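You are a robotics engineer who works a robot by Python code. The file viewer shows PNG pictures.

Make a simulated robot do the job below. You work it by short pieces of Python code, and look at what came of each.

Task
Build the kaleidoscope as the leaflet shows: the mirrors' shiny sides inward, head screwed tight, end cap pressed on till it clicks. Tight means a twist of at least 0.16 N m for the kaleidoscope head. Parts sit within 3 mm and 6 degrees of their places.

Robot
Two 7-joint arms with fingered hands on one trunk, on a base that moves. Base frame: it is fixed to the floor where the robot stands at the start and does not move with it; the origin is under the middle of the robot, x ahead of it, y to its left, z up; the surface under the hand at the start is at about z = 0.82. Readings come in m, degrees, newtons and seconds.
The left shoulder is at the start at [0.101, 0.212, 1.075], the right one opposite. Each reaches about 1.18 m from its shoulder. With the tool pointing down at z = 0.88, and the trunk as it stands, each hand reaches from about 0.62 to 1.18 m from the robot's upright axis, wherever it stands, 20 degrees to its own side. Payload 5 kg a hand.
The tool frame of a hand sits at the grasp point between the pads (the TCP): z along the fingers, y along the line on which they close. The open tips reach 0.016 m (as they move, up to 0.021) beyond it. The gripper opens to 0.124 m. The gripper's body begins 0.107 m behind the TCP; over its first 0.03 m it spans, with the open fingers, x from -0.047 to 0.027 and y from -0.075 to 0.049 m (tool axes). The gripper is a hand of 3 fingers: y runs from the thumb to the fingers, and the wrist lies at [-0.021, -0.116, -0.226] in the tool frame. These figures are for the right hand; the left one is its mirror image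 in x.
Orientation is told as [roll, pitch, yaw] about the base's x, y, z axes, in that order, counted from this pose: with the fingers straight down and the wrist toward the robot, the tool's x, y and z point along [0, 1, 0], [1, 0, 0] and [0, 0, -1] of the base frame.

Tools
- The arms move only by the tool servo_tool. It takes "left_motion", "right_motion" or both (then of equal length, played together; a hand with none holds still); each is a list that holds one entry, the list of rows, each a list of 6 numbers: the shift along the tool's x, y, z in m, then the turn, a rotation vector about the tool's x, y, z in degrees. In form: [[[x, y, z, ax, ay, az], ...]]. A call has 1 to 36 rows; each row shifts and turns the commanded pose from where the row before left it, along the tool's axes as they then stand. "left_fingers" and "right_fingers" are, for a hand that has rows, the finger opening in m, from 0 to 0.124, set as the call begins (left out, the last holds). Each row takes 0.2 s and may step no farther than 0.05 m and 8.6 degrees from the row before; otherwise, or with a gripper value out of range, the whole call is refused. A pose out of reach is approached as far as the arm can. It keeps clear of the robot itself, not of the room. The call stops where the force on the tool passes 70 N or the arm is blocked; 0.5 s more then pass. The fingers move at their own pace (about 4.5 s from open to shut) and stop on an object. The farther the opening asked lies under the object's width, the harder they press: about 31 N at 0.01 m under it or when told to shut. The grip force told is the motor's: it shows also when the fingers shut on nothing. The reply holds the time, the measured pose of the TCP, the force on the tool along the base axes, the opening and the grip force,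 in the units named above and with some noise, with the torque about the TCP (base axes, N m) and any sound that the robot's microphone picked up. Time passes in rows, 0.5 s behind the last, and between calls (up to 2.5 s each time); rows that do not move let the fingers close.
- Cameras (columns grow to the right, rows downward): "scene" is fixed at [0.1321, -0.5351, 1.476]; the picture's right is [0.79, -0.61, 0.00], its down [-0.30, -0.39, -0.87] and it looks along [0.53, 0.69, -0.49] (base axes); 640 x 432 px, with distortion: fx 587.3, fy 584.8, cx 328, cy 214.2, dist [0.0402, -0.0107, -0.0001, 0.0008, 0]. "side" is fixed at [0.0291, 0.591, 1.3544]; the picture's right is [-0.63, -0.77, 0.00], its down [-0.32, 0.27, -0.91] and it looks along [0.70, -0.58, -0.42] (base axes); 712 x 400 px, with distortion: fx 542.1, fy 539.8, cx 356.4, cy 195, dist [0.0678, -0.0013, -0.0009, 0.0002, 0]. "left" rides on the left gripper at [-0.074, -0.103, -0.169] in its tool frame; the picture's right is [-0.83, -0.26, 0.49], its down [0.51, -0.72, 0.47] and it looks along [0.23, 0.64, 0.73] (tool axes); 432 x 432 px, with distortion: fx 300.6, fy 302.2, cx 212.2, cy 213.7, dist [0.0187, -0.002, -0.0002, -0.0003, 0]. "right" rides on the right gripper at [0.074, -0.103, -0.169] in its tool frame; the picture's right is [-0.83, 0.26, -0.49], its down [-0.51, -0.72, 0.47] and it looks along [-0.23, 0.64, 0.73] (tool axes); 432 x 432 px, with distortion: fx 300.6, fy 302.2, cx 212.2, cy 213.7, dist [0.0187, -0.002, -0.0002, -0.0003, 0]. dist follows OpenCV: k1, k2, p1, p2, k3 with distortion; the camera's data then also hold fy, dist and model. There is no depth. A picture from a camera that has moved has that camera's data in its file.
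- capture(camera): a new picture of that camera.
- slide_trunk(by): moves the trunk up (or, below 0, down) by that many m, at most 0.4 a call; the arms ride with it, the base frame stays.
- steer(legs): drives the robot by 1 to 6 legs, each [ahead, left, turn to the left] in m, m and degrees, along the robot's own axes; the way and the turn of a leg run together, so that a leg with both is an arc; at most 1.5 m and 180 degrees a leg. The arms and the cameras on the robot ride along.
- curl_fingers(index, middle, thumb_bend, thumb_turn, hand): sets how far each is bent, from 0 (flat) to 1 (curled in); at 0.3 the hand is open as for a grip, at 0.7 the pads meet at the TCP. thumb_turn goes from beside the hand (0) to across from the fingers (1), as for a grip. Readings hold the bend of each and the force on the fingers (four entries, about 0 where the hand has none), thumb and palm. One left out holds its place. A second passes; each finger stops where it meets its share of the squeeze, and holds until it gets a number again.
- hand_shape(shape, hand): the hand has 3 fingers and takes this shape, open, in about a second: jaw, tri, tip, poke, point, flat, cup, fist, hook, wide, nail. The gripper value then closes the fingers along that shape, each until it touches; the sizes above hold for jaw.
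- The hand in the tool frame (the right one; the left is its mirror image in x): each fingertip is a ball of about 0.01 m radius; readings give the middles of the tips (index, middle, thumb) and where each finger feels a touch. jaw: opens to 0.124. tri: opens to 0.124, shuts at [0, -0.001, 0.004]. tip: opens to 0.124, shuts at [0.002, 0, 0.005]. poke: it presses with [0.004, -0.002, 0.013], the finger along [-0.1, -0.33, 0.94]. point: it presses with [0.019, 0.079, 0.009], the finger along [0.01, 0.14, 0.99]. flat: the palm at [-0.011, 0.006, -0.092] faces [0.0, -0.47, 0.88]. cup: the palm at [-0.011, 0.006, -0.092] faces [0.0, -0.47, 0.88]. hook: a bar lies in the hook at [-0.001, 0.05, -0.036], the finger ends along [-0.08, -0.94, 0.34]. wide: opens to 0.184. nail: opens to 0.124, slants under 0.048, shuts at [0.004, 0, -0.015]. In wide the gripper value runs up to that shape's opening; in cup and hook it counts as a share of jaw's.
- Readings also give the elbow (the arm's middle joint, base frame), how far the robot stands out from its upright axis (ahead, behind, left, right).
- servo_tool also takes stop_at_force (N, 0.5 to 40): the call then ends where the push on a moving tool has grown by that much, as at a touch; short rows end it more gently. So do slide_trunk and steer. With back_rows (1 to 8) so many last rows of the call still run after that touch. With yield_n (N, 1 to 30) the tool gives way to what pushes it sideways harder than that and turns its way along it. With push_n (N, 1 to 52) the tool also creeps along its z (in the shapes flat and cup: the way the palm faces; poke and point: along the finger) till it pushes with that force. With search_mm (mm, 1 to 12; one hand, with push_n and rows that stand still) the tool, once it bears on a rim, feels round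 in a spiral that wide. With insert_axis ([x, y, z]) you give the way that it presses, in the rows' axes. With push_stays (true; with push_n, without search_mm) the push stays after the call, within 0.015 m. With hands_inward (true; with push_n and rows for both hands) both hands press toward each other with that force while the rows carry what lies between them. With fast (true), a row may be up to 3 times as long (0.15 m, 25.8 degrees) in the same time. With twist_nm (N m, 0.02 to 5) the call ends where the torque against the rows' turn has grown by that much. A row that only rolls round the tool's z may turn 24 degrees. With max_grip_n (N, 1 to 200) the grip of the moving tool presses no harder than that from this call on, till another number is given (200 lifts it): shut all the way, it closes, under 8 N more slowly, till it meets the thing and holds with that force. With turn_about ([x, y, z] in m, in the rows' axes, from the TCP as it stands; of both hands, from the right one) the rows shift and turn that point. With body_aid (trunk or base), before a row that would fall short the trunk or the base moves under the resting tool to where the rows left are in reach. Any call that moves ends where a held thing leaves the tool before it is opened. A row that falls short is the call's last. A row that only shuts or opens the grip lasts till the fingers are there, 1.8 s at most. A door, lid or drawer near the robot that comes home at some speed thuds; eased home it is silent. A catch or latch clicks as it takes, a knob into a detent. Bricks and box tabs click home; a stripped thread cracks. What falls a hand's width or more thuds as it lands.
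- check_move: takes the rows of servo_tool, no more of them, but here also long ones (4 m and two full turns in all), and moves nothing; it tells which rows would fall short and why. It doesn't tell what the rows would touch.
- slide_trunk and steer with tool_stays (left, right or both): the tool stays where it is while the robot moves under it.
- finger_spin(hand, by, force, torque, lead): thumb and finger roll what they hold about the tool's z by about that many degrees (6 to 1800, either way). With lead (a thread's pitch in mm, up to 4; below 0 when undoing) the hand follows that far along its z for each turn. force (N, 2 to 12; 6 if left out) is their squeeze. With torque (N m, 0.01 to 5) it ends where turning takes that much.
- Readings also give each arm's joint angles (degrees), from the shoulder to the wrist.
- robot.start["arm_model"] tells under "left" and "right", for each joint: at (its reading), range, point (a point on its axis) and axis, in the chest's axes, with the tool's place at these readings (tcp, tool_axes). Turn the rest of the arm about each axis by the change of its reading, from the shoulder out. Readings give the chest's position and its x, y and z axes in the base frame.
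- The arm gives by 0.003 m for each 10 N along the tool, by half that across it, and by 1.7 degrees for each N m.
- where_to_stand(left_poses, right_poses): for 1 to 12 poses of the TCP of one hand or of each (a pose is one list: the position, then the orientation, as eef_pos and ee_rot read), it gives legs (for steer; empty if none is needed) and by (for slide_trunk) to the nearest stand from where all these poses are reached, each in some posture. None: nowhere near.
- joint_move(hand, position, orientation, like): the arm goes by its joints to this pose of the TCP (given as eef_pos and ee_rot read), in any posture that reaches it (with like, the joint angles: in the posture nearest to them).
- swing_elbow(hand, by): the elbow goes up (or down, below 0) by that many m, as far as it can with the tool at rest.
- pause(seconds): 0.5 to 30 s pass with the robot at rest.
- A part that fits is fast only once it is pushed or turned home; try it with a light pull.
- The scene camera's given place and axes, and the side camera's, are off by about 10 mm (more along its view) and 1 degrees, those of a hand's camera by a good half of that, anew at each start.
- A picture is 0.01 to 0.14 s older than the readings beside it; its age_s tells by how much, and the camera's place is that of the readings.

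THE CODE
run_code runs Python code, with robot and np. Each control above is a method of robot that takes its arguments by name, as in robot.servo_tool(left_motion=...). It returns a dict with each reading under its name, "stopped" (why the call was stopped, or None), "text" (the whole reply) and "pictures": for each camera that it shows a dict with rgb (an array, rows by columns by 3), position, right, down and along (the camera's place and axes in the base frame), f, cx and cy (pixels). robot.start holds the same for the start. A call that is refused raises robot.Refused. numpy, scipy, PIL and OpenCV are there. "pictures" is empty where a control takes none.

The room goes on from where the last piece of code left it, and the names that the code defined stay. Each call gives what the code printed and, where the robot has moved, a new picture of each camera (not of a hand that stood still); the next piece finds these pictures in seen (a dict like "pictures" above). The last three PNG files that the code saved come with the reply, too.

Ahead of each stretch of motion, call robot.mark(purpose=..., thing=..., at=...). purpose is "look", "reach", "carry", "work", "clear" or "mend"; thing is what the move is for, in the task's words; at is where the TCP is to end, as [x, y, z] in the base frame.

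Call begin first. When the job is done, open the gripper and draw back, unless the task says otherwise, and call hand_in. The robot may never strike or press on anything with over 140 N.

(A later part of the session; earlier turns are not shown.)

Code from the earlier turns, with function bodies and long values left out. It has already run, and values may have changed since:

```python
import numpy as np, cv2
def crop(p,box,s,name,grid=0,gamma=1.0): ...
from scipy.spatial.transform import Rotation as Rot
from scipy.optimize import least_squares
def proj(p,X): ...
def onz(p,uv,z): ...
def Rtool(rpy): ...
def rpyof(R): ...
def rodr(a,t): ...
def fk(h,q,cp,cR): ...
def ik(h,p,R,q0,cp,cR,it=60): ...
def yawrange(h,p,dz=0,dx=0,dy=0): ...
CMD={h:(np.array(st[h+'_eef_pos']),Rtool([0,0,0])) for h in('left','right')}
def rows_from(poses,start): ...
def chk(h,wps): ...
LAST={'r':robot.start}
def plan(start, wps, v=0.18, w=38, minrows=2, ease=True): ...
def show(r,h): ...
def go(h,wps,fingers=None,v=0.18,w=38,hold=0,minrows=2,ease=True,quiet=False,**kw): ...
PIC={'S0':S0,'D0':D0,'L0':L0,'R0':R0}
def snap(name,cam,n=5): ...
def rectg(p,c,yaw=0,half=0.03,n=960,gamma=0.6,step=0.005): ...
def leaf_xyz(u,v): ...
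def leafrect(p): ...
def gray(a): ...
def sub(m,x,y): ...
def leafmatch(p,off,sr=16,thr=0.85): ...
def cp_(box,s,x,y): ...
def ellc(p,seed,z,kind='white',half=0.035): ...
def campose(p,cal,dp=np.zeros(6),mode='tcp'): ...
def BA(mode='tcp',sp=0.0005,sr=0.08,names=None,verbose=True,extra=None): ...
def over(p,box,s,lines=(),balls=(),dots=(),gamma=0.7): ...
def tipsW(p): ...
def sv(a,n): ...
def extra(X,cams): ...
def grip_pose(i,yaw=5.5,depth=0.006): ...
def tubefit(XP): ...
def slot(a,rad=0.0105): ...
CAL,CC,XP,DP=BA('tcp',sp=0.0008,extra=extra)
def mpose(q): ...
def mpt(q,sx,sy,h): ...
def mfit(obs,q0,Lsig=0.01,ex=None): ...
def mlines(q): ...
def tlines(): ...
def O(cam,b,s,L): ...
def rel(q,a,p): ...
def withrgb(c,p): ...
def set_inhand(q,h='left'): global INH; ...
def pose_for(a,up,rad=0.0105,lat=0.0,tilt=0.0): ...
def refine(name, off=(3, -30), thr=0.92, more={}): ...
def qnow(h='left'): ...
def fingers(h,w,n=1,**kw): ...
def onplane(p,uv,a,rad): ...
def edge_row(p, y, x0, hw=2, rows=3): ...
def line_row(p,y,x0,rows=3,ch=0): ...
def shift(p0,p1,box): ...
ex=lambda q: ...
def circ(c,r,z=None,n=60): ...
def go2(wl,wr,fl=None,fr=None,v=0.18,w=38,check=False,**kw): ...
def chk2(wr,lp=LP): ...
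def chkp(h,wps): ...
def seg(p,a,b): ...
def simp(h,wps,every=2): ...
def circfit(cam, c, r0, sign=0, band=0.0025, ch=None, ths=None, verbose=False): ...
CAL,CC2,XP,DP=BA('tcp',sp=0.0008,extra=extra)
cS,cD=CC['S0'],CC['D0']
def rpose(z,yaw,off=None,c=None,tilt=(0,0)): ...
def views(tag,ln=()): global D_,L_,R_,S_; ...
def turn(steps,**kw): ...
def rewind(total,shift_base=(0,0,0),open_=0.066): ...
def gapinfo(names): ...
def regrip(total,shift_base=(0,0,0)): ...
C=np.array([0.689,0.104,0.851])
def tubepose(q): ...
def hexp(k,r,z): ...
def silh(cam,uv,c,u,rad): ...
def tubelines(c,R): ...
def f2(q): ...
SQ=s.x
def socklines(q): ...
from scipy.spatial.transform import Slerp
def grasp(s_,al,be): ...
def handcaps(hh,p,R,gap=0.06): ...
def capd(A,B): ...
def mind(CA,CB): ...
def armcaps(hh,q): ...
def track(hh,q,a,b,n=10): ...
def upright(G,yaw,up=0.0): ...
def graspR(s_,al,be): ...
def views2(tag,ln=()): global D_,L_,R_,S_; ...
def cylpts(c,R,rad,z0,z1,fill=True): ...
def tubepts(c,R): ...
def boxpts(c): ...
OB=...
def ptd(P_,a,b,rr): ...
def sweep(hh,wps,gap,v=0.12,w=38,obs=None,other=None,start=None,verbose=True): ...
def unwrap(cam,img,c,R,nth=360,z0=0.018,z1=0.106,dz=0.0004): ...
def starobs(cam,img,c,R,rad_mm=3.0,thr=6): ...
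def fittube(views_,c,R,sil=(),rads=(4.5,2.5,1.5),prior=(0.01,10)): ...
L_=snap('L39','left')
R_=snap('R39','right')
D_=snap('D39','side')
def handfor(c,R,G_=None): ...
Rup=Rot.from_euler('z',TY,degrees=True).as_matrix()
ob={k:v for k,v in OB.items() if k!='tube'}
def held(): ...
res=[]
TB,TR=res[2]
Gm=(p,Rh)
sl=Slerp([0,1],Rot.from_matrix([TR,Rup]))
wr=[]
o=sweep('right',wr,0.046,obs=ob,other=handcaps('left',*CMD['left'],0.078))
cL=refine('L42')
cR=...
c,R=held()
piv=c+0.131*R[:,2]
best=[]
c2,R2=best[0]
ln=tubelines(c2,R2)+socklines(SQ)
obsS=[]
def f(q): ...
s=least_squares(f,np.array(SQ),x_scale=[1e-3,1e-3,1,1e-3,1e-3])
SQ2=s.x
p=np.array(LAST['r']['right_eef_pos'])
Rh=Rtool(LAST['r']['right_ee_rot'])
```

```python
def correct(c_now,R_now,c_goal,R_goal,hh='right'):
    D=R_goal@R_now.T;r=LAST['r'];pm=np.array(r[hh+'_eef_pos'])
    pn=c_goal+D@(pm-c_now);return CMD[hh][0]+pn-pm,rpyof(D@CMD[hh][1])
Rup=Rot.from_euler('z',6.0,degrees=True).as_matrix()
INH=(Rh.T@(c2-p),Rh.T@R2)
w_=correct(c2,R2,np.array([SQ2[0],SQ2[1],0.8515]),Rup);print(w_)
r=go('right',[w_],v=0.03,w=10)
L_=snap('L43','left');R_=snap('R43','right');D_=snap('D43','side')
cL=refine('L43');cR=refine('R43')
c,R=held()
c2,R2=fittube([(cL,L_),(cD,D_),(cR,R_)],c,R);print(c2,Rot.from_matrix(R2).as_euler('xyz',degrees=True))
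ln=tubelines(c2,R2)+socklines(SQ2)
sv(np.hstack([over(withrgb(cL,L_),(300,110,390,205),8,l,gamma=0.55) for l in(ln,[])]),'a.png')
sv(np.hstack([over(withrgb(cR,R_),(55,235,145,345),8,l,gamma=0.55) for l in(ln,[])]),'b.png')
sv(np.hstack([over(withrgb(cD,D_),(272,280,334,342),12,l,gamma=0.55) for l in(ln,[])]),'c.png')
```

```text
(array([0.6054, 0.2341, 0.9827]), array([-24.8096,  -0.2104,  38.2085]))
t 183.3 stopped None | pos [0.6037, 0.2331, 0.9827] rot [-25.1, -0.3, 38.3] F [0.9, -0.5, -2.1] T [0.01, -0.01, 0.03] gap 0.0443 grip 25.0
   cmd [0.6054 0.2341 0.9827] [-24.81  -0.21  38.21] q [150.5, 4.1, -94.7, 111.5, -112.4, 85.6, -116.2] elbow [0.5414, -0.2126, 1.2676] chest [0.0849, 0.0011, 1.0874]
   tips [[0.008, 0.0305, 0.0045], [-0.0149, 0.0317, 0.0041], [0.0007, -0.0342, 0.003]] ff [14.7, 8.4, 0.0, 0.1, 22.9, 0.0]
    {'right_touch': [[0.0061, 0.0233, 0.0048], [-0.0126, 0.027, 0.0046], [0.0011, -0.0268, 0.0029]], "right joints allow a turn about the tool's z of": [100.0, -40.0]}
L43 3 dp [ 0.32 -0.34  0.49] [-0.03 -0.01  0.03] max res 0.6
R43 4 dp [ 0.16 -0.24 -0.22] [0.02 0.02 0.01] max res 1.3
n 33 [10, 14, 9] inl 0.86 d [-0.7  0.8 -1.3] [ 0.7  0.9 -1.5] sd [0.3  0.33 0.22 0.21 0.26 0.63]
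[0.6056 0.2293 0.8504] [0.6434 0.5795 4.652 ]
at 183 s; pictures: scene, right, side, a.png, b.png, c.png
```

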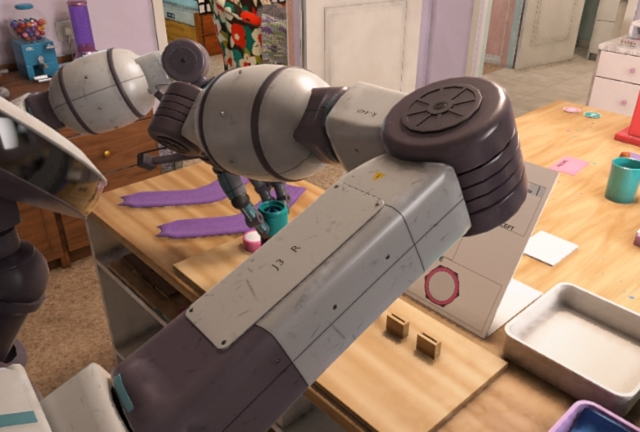

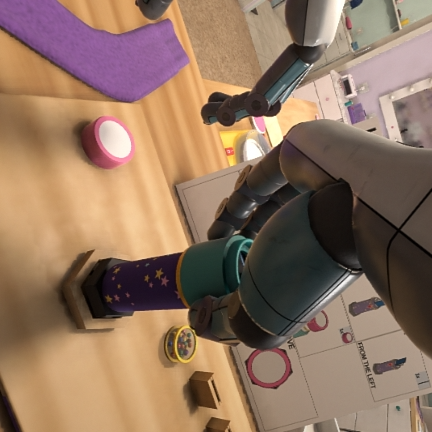

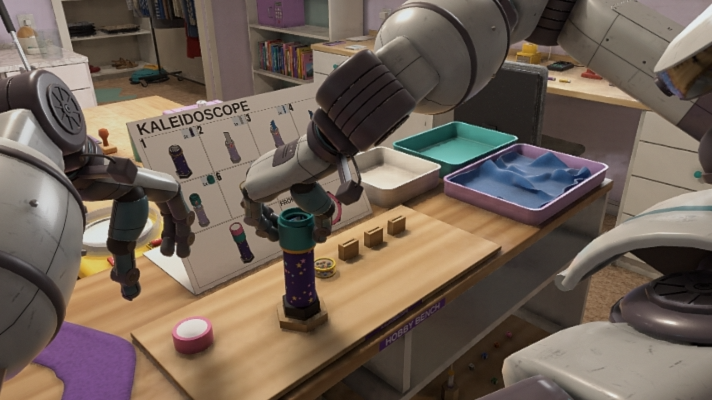

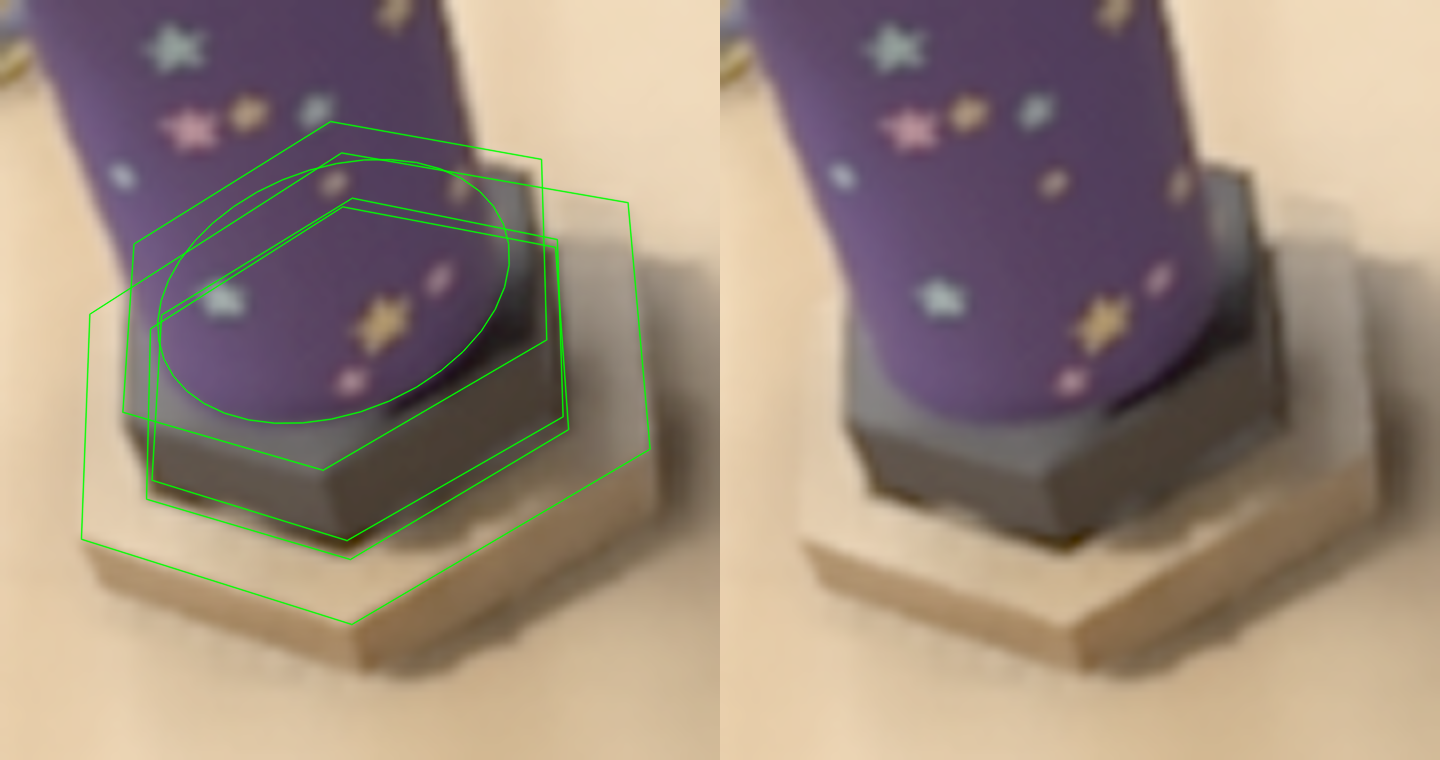

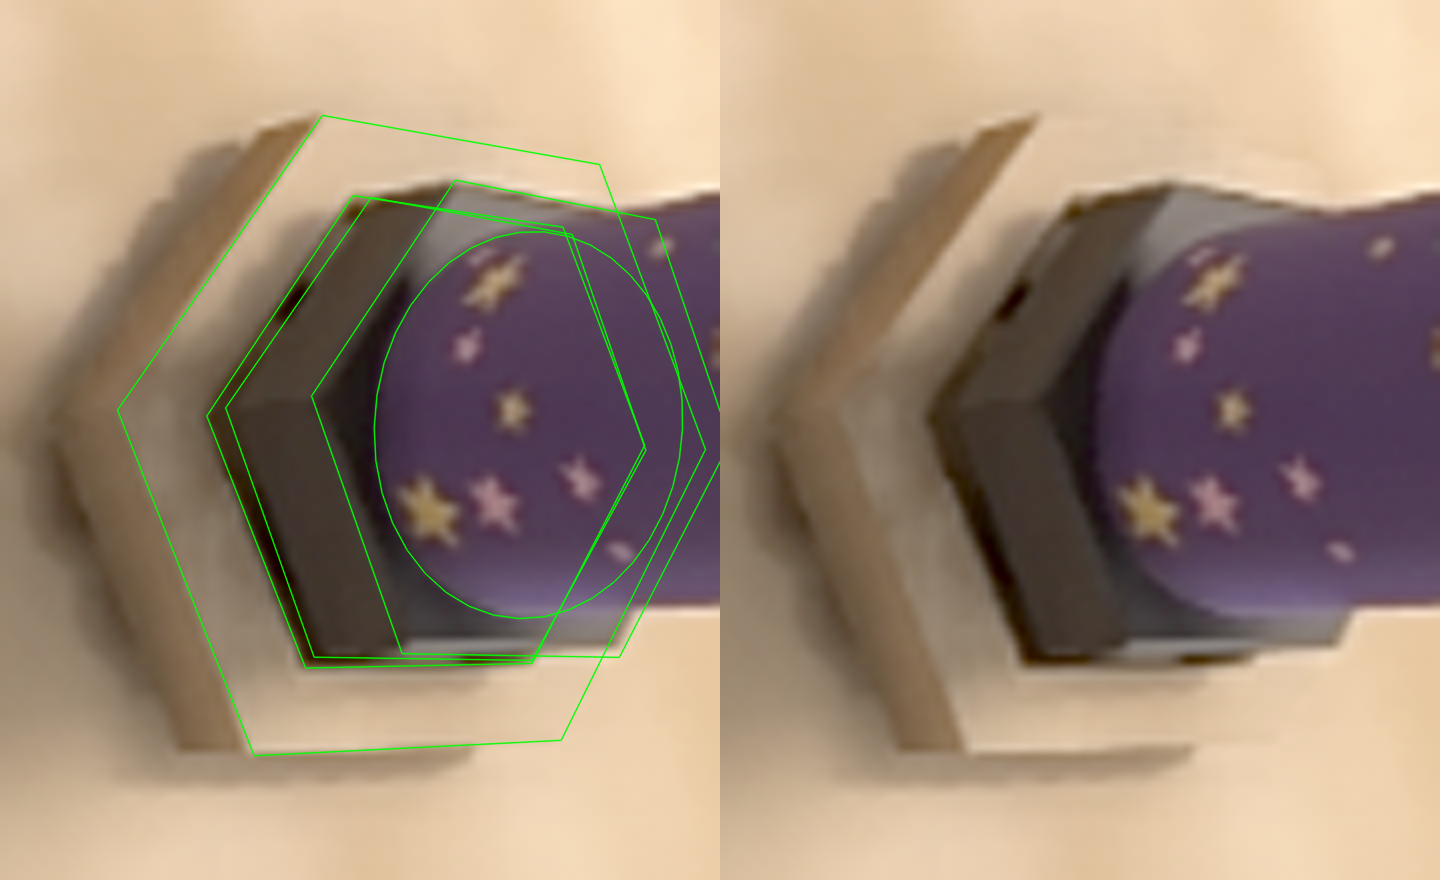

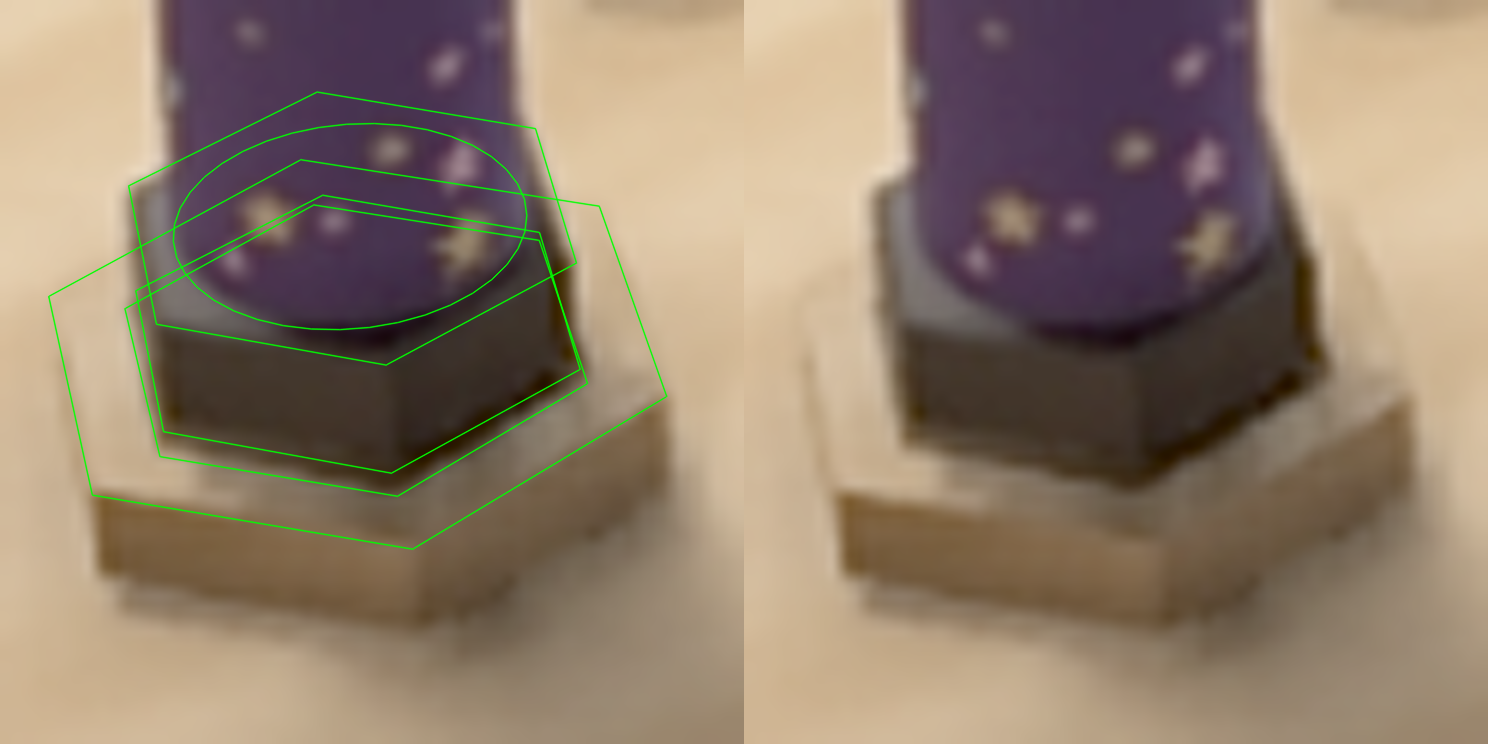

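```python
obsF=[]
q0=np.array([c2[0],c2[1],5,0.029,c2[2]+0.015])
for cam,box,s,pts in ((cL,(300,110),8,[(127,424),(324,472),(536,340),(528,175)]),(cR,(55,235),8,[(450,185),(325,403),(408,643),(618,645)]),(cD,(272,280),12,[(136,190),(162,320),(392,362),(570,262)])):
    V=socklines(q0)[0][:6]
    for x,y in pts:
        uv=np.array([box[0]+(x+0.5)/s-0.5,box[1]+(y+0.5)/s-0.5]);k=np.argmin(np.linalg.norm(proj(cam,V)-uv,axis=1));obsF.append((cam,k,uv))
s=least_squares(lambda q:np.concatenate([proj(cam,socklines(q)[0][k])[0]-uv for cam,k,uv in obsF]),q0,x_scale=[1e-3,1e-3,1,1e-3,1e-3]);print(s.x,s.fun.round(1));FQ=s.x
obsS=[]
for cam,box,s,pts in ((cL,(300,110),8,[(80,541),(352,626),(653,455)]),(cR,(55,235),8,[(320,114),(116,410),(245,748)]),(cD,(272,280),12,[(93,494),(412,543),(665,397)])):
    V=socklines(SQ)[0][:6]
    for x,y in pts:
        uv=np.array([box[0]+(x+0.5)/s-0.5,box[1]+(y+0.5)/s-0.5]);k=np.argmin(np.linalg.norm(proj(cam,V)-uv,axis=1));obsS.append((cam,k,uv))
s=least_squares(lambda q:np.concatenate([proj(cam,socklines(q)[0][k])[0]-uv for cam,k,uv in obsS]),SQ2,x_scale=[1e-3,1e-3,1,1e-3,1e-3]);print(s.x,s.fun.round(1));SQ3=s.x
```

```text
[0.6065 0.2292 5.8304 0.029  0.8652] [ 0.  -1.  -0.1 -0.3 -0.1  0.3 -0.4 -0.8  0.2  0.5 -1.  -0.4  0.2  0.1  0.3 -0.3 -0.5  0.3  0.   0.8 -0.5  0.3 -0.4  0.1]
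[0.6062 0.2294 5.8375 0.0413 0.8471] [ 0.4 -0.2  0.  -0.1 -0.3 -0.4  0.  -0.1 -0.2 -0.5  0.5  0.5 -0.2  0.2 -0.2  0.7 -0.1  0.2]
at 183 s; pictures: none, as the robot has not moved
```

```python
p0=CMD['right'][0].copy();rp=rpyof(CMD['right'][1]);CMD0=CMD['right']
r=go('right',[(p0+[-0.0002,0.0002,-0.0185],rp)],v=0.012,stop_at_force=5)
print(r['text'][:50], [k for k in r if 'sound' in k])
L_=snap('L44','left');R_=snap('R44','right');D_=snap('D44','side')
cL=refine('L44');cR=refine('R44')
c,R=held()
c2,R2=fittube([(cL,L_),(cD,D_),(cR,R_)],c,R);print(c2,Rot.from_matrix(R2).as_euler('xyz',degrees=True))
sv(np.hstack([over(withrgb(cL,L_),(300,110,390,205),6,[],gamma=0.55),over(withrgb(cR,R_),(55,240,150,335),6,[],gamma=0.55),over(withrgb(cD,D_),(274,283,334,340),10,[],gamma=0.55)]),'a.png')
```

```text
t 185.3 stopped None | pos [0.6027, 0.2336, 0.9656] rot [-25.1, -0.4, 38.3] F [-1.1, -0.8, 1.1] T [-0.02, -0.01, -0.02] gap 0.0443 grip 25.2
   cmd [0.6052 0.2343 0.9642] [-24.81  -0.21  38.21] q [149.5, 3.7, -95.8, 111.9, -113.8, 85.3, -115.1] elbow [0.5457, -0.2103, 1.2594] chest [0.0846, 0.0009, 1.0874]
   tips [[0.008, 0.0305, 0.0045], [-0.0149, 0.0317, 0.0041], [0.0007, -0.0342, 0.003]] ff [14.6, 8.5, 0.0, 0.1, 23.4, 0.0]
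    {'right_touch': [[0.006, 0.0237, 0.0046], [-0.0125, 0.0259, 0.0042], [-0.0002, -0.0268, 0.0038]], "right joints allow a turn about the tool's z of": [110.0, -40.0]}
t: 185.3
left_eef_pos: [0.6598, 0.4113, 0.9699]
le []
L44 3 dp [ 0.27 -0.2   0.14] [-0.01 -0.    0.04] max res 0.5
R44 5 dp [ 0.75 -0.26  0.07] [-0.    0.03  0.04] max res 2.0
n 30 [9, 12, 9] inl 0.73 d [ 0.5 -0.5 -1.2] [ 0.3  0.8 -1.8] sd [0.3  0.35 0.25 0.27 0.25 0.63]
[0.606  0.2286 0.8333] [0.2256 0.4312 4.3917]
at 185 s; pictures: scene, right, side, a.png
```

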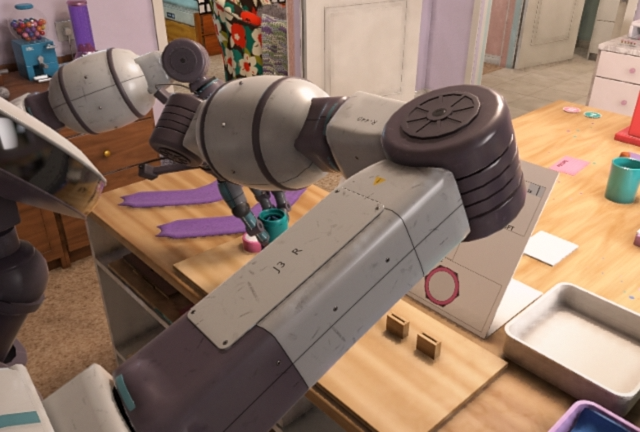

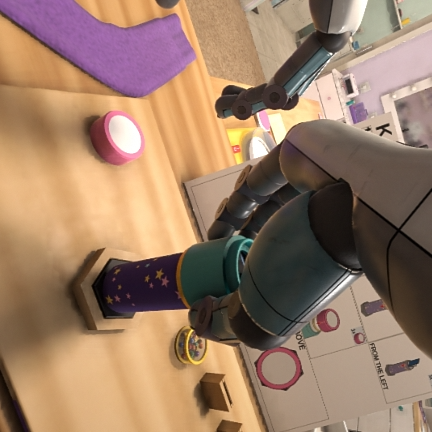

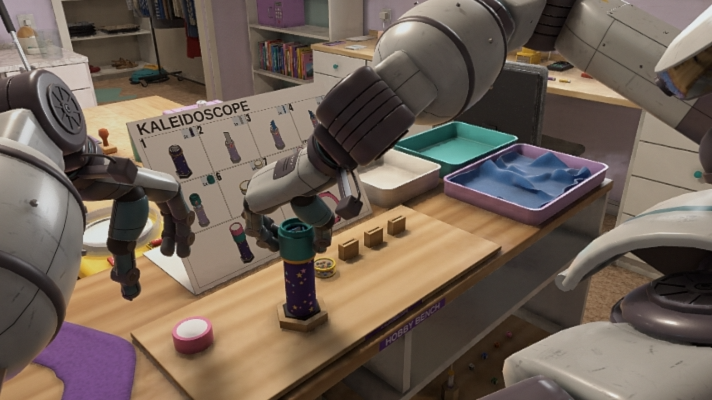

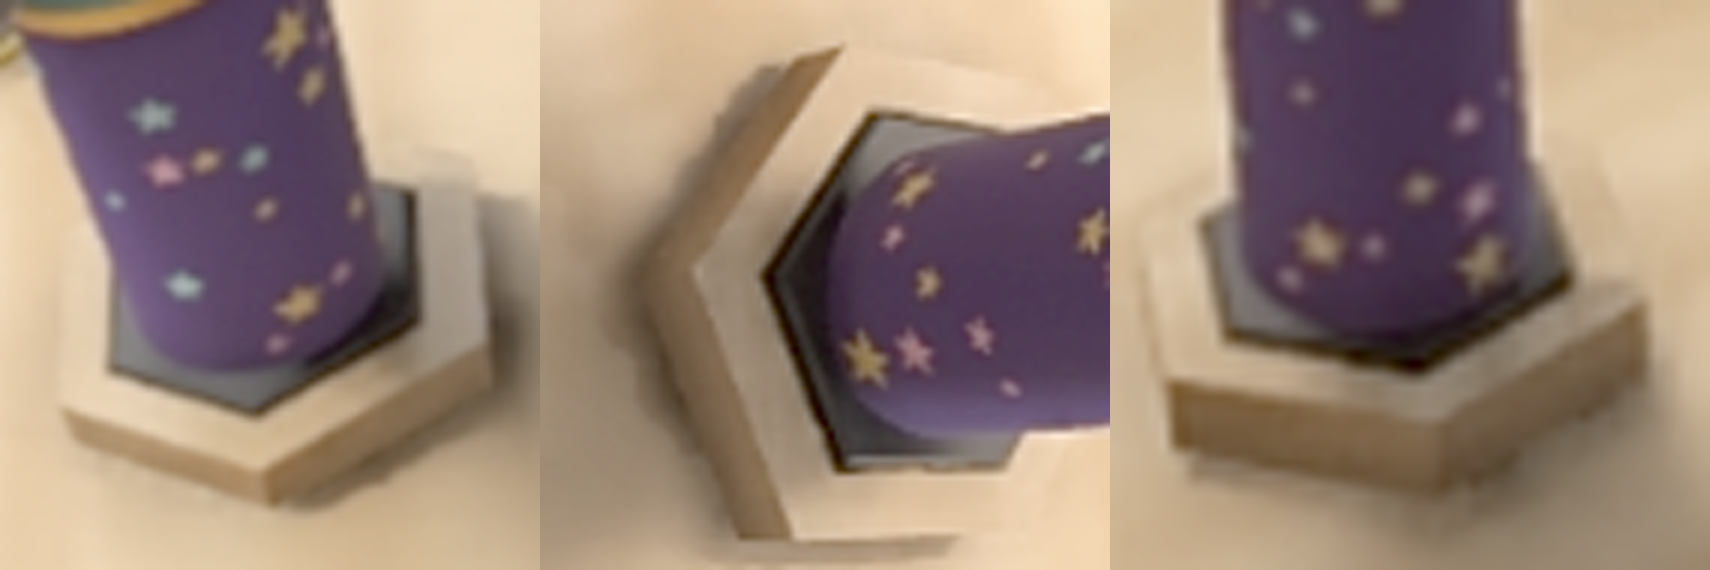

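```python
r=LAST['r'];p=np.array(r['right_eef_pos']);Rh=Rtool(r['right_ee_rot'])
piv=np.array([0.6068,0.2285,0.962]);ta=Rh.T@(piv-p);axt=Rh.T@np.array([0,0,-1.0])
robot.mark(purpose='work',thing='kaleidoscope head',at=[float(x) for x in p])
rows=[[0,0,0,*map(float,axt*0.9)]]*16
r=robot.servo_tool(right_motion=[rows],turn_about=[float(x) for x in ta],twist_nm=0.19);LAST['r']=r
show(r,'right');print(r['text'].split('\n')[-3:])
r=robot.pause(seconds=0.5);LAST['r']=r;show(r,'right')
```

```text
t 187.9 stopped stopped in row 7 (right hand): the torque grew by the amount asked; the commanded pose is now the measured one | pos [0.6041, 0.2347, 0.9648] rot [-24.7, -0.4, 33.9] F [1.0, 0.4, -0.9] T [0.04, -0.05, 0.18] gap 0.0438 grip 24.6
   cmd [0.6052 0.2343 0.9642] [-24.81  -0.21  38.21] q [149.7, 2.5, -95.9, 110.9, -112.9, 87.9, -111.5] elbow [0.5419, -0.1992, 1.2595] chest [0.0849, 0.0008, 1.0873]
   tips [[0.008, 0.0305, 0.0045], [-0.0149, 0.0317, 0.0041], [-0.0011, -0.0343, 0.0026]] ff [14.9, 9.9, 0.0, 0.0, 23.5, 0.0]
    {'right_touch': [[0.0063, 0.0244, 0.0051], [-0.012, 0.0246, 0.004], [-0.0001, -0.0269, 0.0031]], "right joints allow a turn about the tool's z of": [100.0, -50.0], 'stopped in row 7 (right hand)': 'the torque grew by the amount asked; the commanded pose is now the measured one'}
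['chest position: [0.0849, 0.0008, 1.0873]', 'chest axes: [[0.8019, 0.0, -0.5974], [0.0, 1.0, 0.0001], [0.5974, -0.0001, 0.8019]]', 'stopped in row 7 (right hand): the torque grew by the amount asked; the commanded pose is now the measured one']
t 188.5 stopped None | pos [0.6041, 0.2347, 0.9648] rot [-24.8, -0.4, 33.8] F [0.1, 0.7, 0.8] T [0.05, -0.09, 0.16] gap 0.0438 grip 24.8
   cmd [0.6052 0.2343 0.9642] [-24.81  -0.21  38.21] q [149.7, 2.5, -95.9, 110.8, -112.9, 87.9, -111.6] elbow [0.5419, -0.1992, 1.2595] chest [0.0848, 0.0009, 1.0874]
   tips [[0.008, 0.0305, 0.0045], [-0.0149, 0.0317, 0.0041], [-0.0011, -0.0343, 0.0026]] ff [14.9, 9.7, 0.0, 0.0, 23.5, 0.0]
    {'left_mean force': [0.12, 0.35, 0.18], 'right_mean force': [-0.33, 0.76, 0.83], 'right_touch': [[0.0055, 0.0243, 0.0049], [-0.012, 0.0251, 0.0043], [-0.0013, -0.0269, 0.0031]]}
at 188 s; pictures: scene, right, side
```

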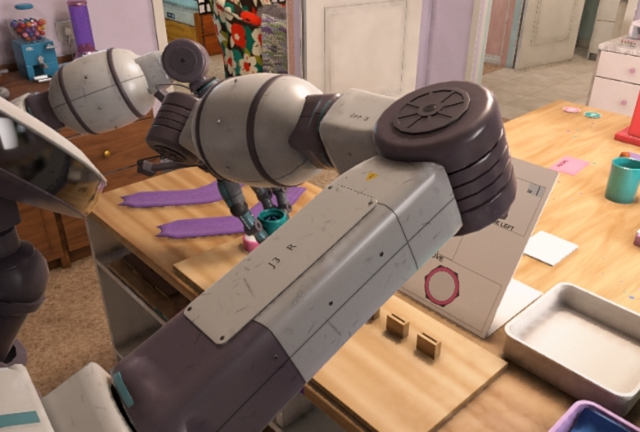

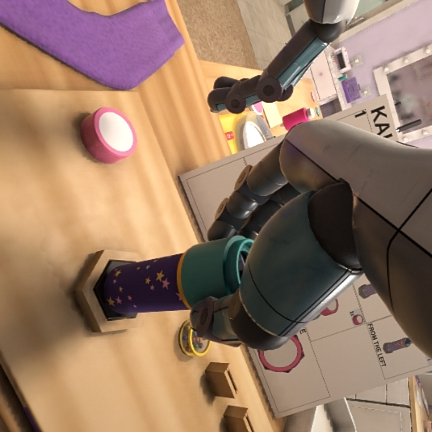

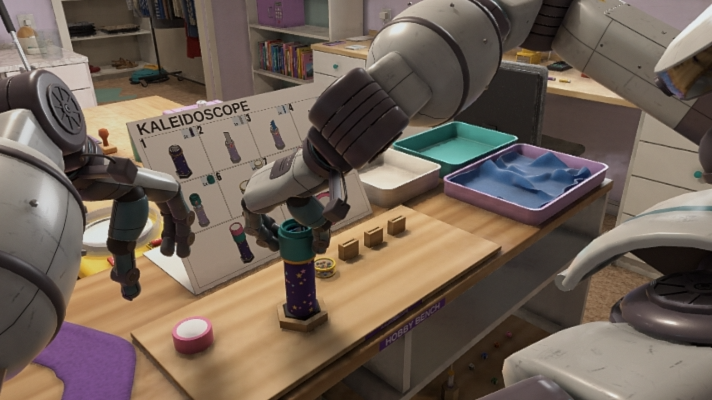

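```python
r=LAST['r'];CMD['right']=(np.array(r['right_eef_pos']),Rtool(r['right_ee_rot']))
Cn=np.array([0.685,0.134])
ln=[circ(Cn,0.020,0.851),circ(Cn,0.020,0.833)]
sv(np.hstack([over(withrgb(CC['R43'],PIC['R43']),(155,318,207,370),12,ln,gamma=0.8),over(withrgb(CC['L41'],PIC['L41']),(268,84,320,136),12,ln,gamma=0.8),over(withrgb(cD,PIC['D43']),(306,248,345,287),16,ln,gamma=0.8)]),'a.png')
print(C)
```

```text
[0.689 0.104 0.851]
at 188 s; pictures: a.png
```

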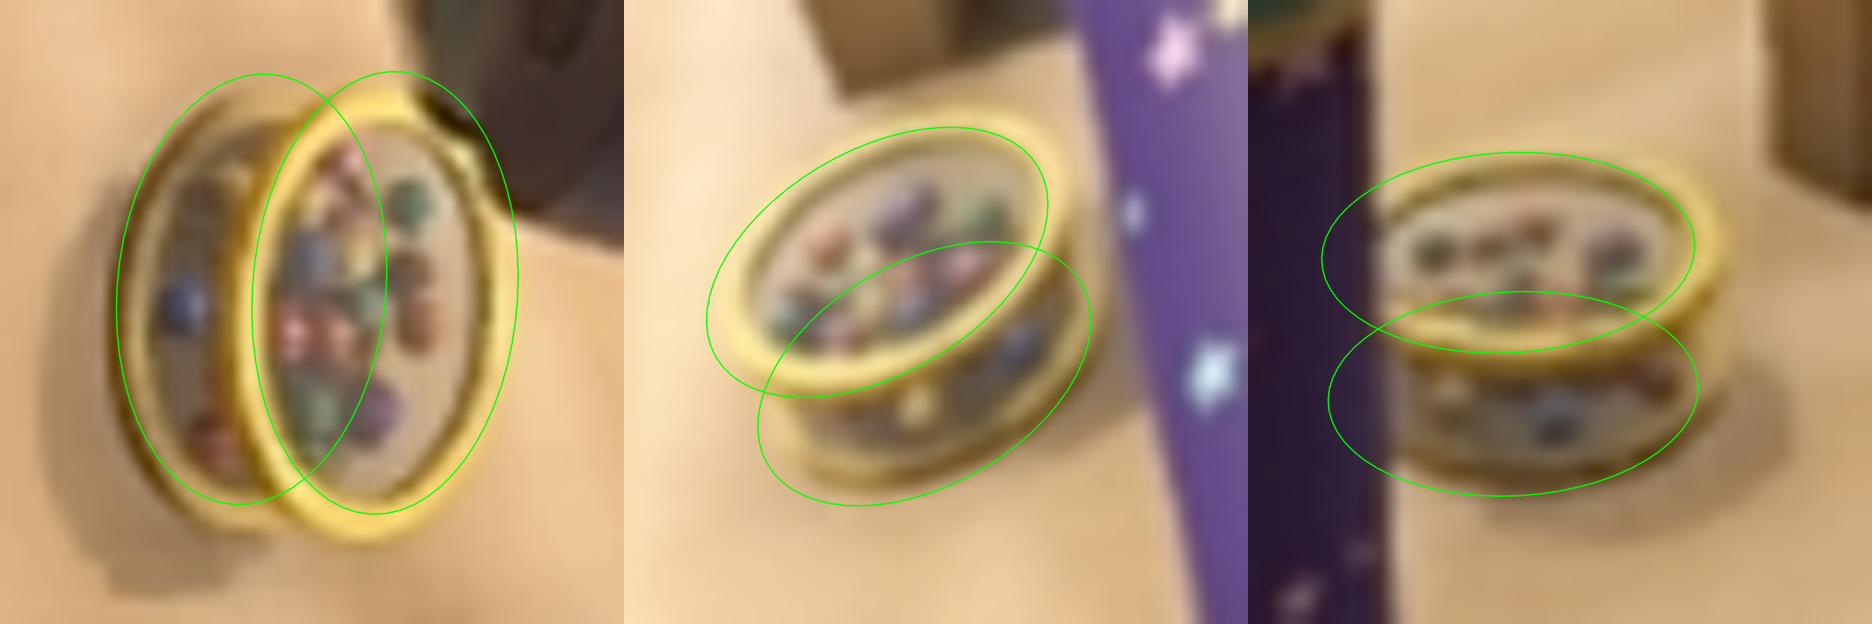

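```python
obs=[(CC['R43'],cp_((155,318),12,375,315)),(CC['L41'],cp_((268,84),12,896-624,250)),(cD,cp_((306,248),16,1540-1248,250))]
s=least_squares(lambda X:np.concatenate([proj(c_,X)[0]-uv for c_,uv in obs]),[0.685,0.134,0.851]);print(s.x,s.fun)
Cn=s.x
TN=np.array([0.6062,0.2291,0.8333])
OB['tube']=tubepts(TN,np.eye(3));OB['cell']=cylpts(np.r_[Cn[:2],0.833],np.eye(3),0.02,0,0.018)
OFF=np.array([-0.004,-0.0005,0])
p0=CMD['right'][0];e0=rpyof(CMD['right'][1])
YC=30
wr=[(p0+[0,0,0.035],e0),(p0+[0.006,-0.008,0.07],e0+[4,0,0]),([0.655,0.17,1.04],[-8,0,31]),rpose(0.99,YC,OFF,Cn),rpose(0.88,YC,OFF,Cn)]
sweep('right',wr,0.072,other=handcaps('left',*CMD['left'],0.078));chkp('right',wr)
st=(wr[-1][0],Rtool(wr[-1][1]))
sweep('right',[rpose(0.85,YC,OFF,Cn)],0.06,start=st,obs={k:v for k,v in OB.items() if k!='cell'});
```

```text
[0.6826 0.1323 0.8507] [ 0.2339  0.1389  0.0585 -0.164  -0.3551  0.4701]
[(0.004, 'thumb', 'tube'), (0.005, 'thumb', 'tube'), (0.018, 'thumb', 'tube'), (0.032, 'thumb', 'tube'), (0.037, 'thumb', 'tube'), (0.049, 'thumb', 'tube'), (0.064, 'thumb', 'tube'), (0.073, 'thumb', 'tube'), (0.079, 'thumb', 'tube'), (0.081, 'thumb', 'tube'), (0.076, 'thumbbase', 'tube'), (0.07, 'thumb', 'cell'), (0.046, 'thumb', 'cell'), (0.026, 'thumb', 'cell')] 
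MIN (0.004, 'thumb', 'tube')
['every row is in reach'] [33, 33, 33, 31, 30, 29, 29, 29, 29, 29]
[(0.039, 'thumb', 'holders'), (0.039, 'thumb', 'holders')] 
MIN (0.039, 'thumb', 'holders')
at 188 s; pictures: scene, side
```

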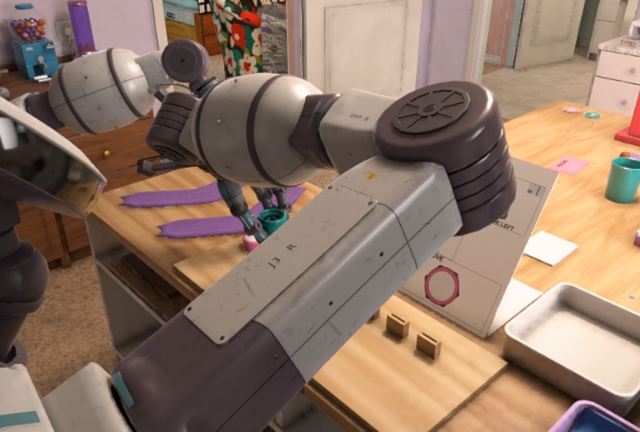

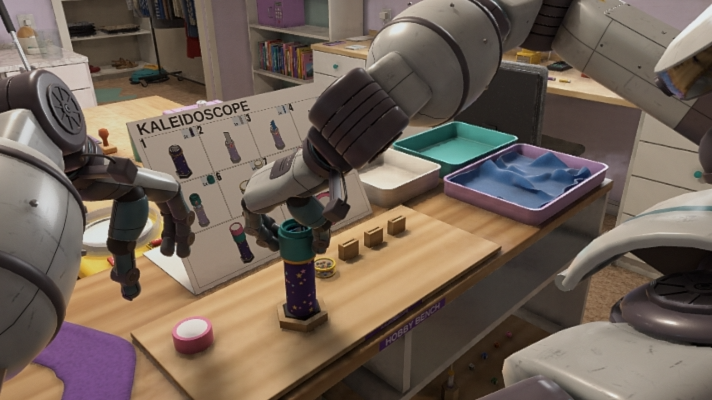

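```python
robot.mark(purpose='clear',thing='kaleidoscope head',at=[float(x) for x in wr[1][0]])
r=fingers('right',0.074)
if r['right_finger_gap']<0.068: r=robot.pause(seconds=0.5);LAST['r']=r;show(r,'right')
assert r['right_finger_gap']>0.068 and max(r['right_finger forces'])<0.6
robot.mark(purpose='reach',thing='bead cell',at=[float(x) for x in rpose(0.85,YC,OFF,Cn)[0]])
wr[-1]=rpose(0.875,YC,OFF,Cn)
r=go('right',wr,v=0.12)
L_=snap('L45','left');R_=snap('R45','right');D_=snap('D45','side');S_=snap('S45','scene')
cL=refine('L45');cR=refine('R45')
c2,R2=fittube([(cL,L_),(cD,D_),(cS,S_)],TN,Rot.from_euler('z',2,degrees=True).as_matrix());print(c2,Rot.from_matrix(R2).as_euler('xyz',degrees=True))
ln=[circ(Cn,0.020,0.851),circ(Cn,0.020,0.833)]
sv(np.hstack([over(withrgb(cL,L_),(230,20,350,150),6,ln,gamma=0.8),over(withrgb(cD,D_),(285,215,365,293),10,ln,gamma=0.8)]),'a.png')
sv(over(withrgb(cR,R_),(110,200,290,380),5,ln),'b.png')
```

```text
t 190.0 stopped None | pos [0.6043, 0.2344, 0.9646] rot [-24.7, -0.3, 33.5] F [0.4, 0.7, 0.2] T [-0.05, 0.0, 0.0] gap 0.0708 grip 0.1
   cmd [0.6041 0.2347 0.9648] [-24.8  -0.4  33.8] q [149.7, 2.4, -95.9, 110.7, -112.7, 88.1, -111.4] elbow [0.545, -0.1968, 1.2622] chest [0.0849, 0.0009, 1.0873]
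   tips [[0.0093, 0.0461, 0.0041], [-0.0156, 0.0456, 0.0052], [0.0006, -0.0485, 0.0026]] ff [0.1, 0.0, 0.0, 0.0, 0.1, 0.0]
    {'left_mean force': [0.11, -0.21, 0.3], 'right_mean force': [-0.29, 0.5, 0.3], "right joints allow a turn about the tool's z of": [100.0, -50.0]}
t 193.4 stopped None | pos [0.6807, 0.1341, 0.8736] rot [0.2, 0.2, 29.7] F [-0.1, -0.5, -0.1] T [-0.04, -0.01, 0.02] gap 0.0708 grip 0.0
   cmd [0.681  0.1361 0.875 ] [ 0.  0. 30.] q [133.0, 25.1, -93.6, 114.2, -118.3, 69.2, -113.8] elbow [0.5469, -0.3849, 1.1229] chest [0.0852, 0.0009, 1.0869]
   tips [[0.0093, 0.0461, 0.0041], [-0.0156, 0.0456, 0.0052], [0.0006, -0.0485, 0.0026]] ff [0.0, 0.0, 0.1, 0.0, 0.0, 0.0]
    {"right joints allow a turn about the tool's z of": [320.0, -40.0]}
L45 2 dp [ 0.39  0.68 -0.25] [0.01 0.   0.06] max res 0.8
R45 3 dp [-0.1   0.22  2.21] [ 0.   -0.03  0.02] max res 2.8
n 26 [9, 14, 3] inl 1.0 d [ 0.2 -0.3  0.4] [0.2 0.  1.8] sd [0.45 0.36 0.23 0.26 0.32 0.6 ]
[0.6064 0.2288 0.8337] [0.2211 0.0088 3.7527]
at 193 s; pictures: scene, right, side, a.png, b.png
```

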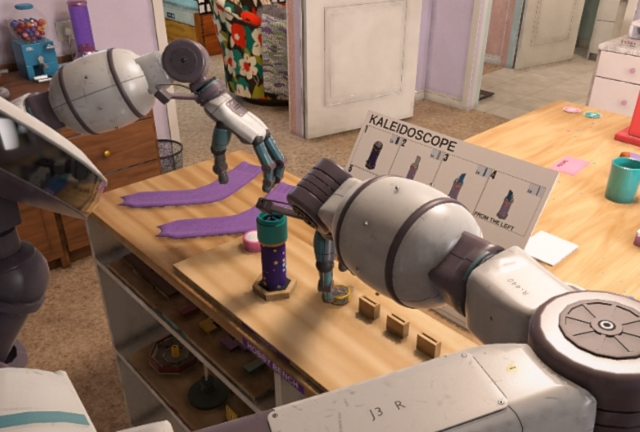

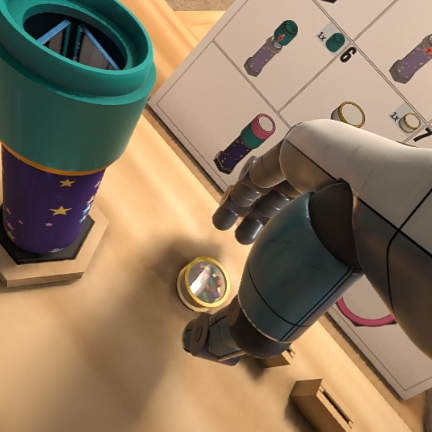

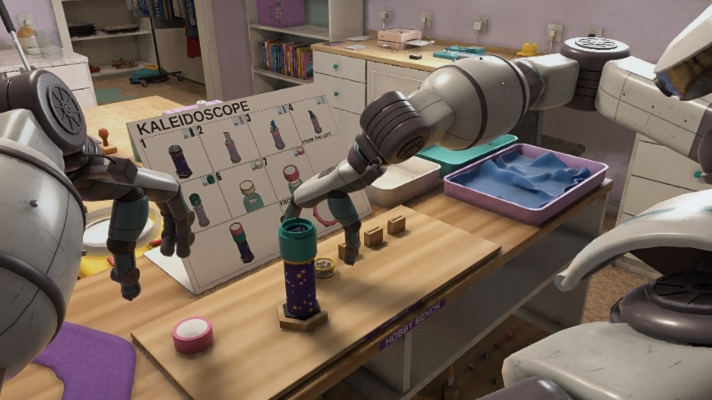

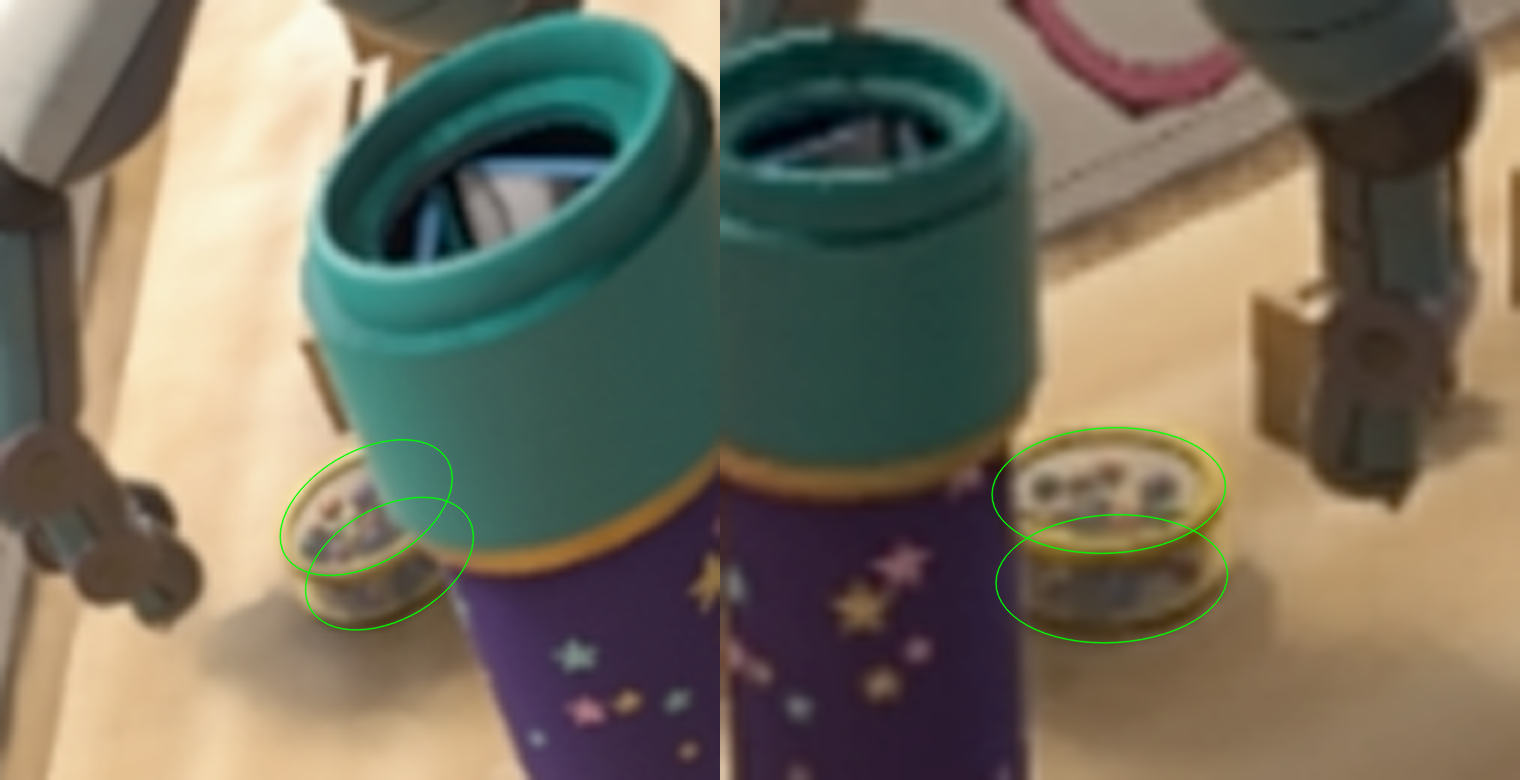

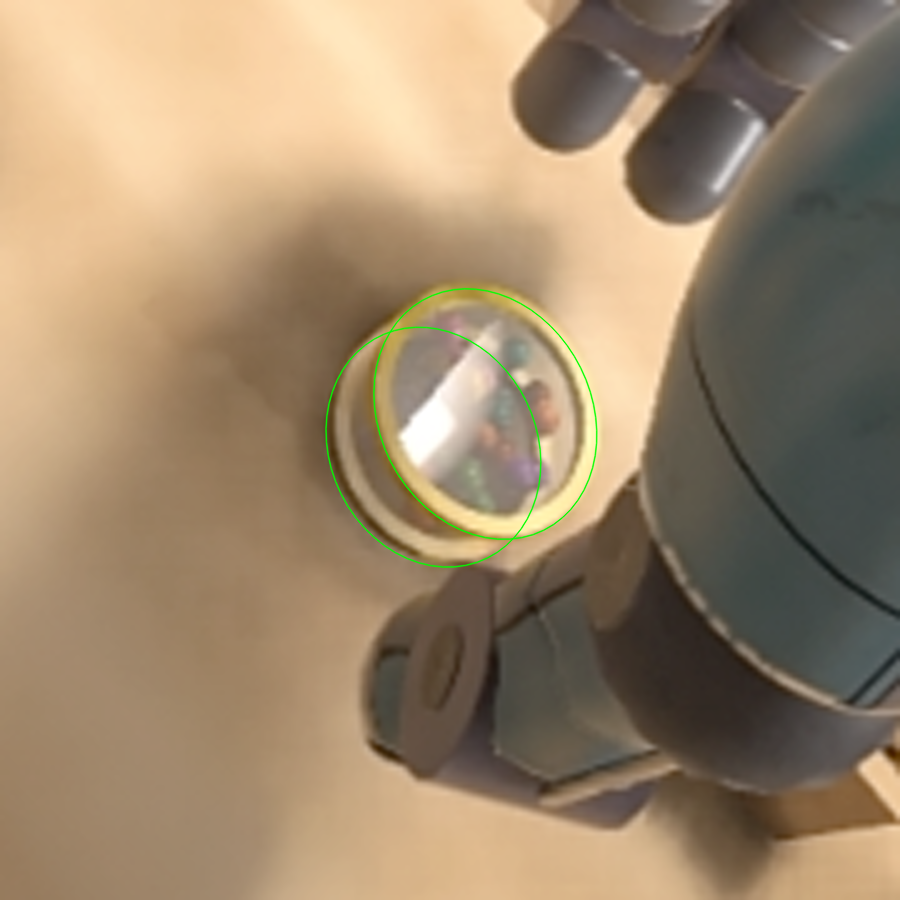

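```python
ln=[circ(TN,0.0235,0.990),circ(TN,0.021,0.990),circ(TN,0.0267,0.983)]
sv(over(withrgb(cR,R_),(0,0,170,130),8,ln,gamma=0.6),'a.png')
sv(np.hstack([over(withrgb(cL,L_),(270,10,360,90),10,ln,gamma=0.6),over(withrgb(cS,S_),(252,200,292,240),20,ln,gamma=0.6)]),'b.png')
crop(PIC['R41'],(235,45,432,150),7,'c.png')
```

```text
at 193 s; pictures: a.png, b.png, c.png
```

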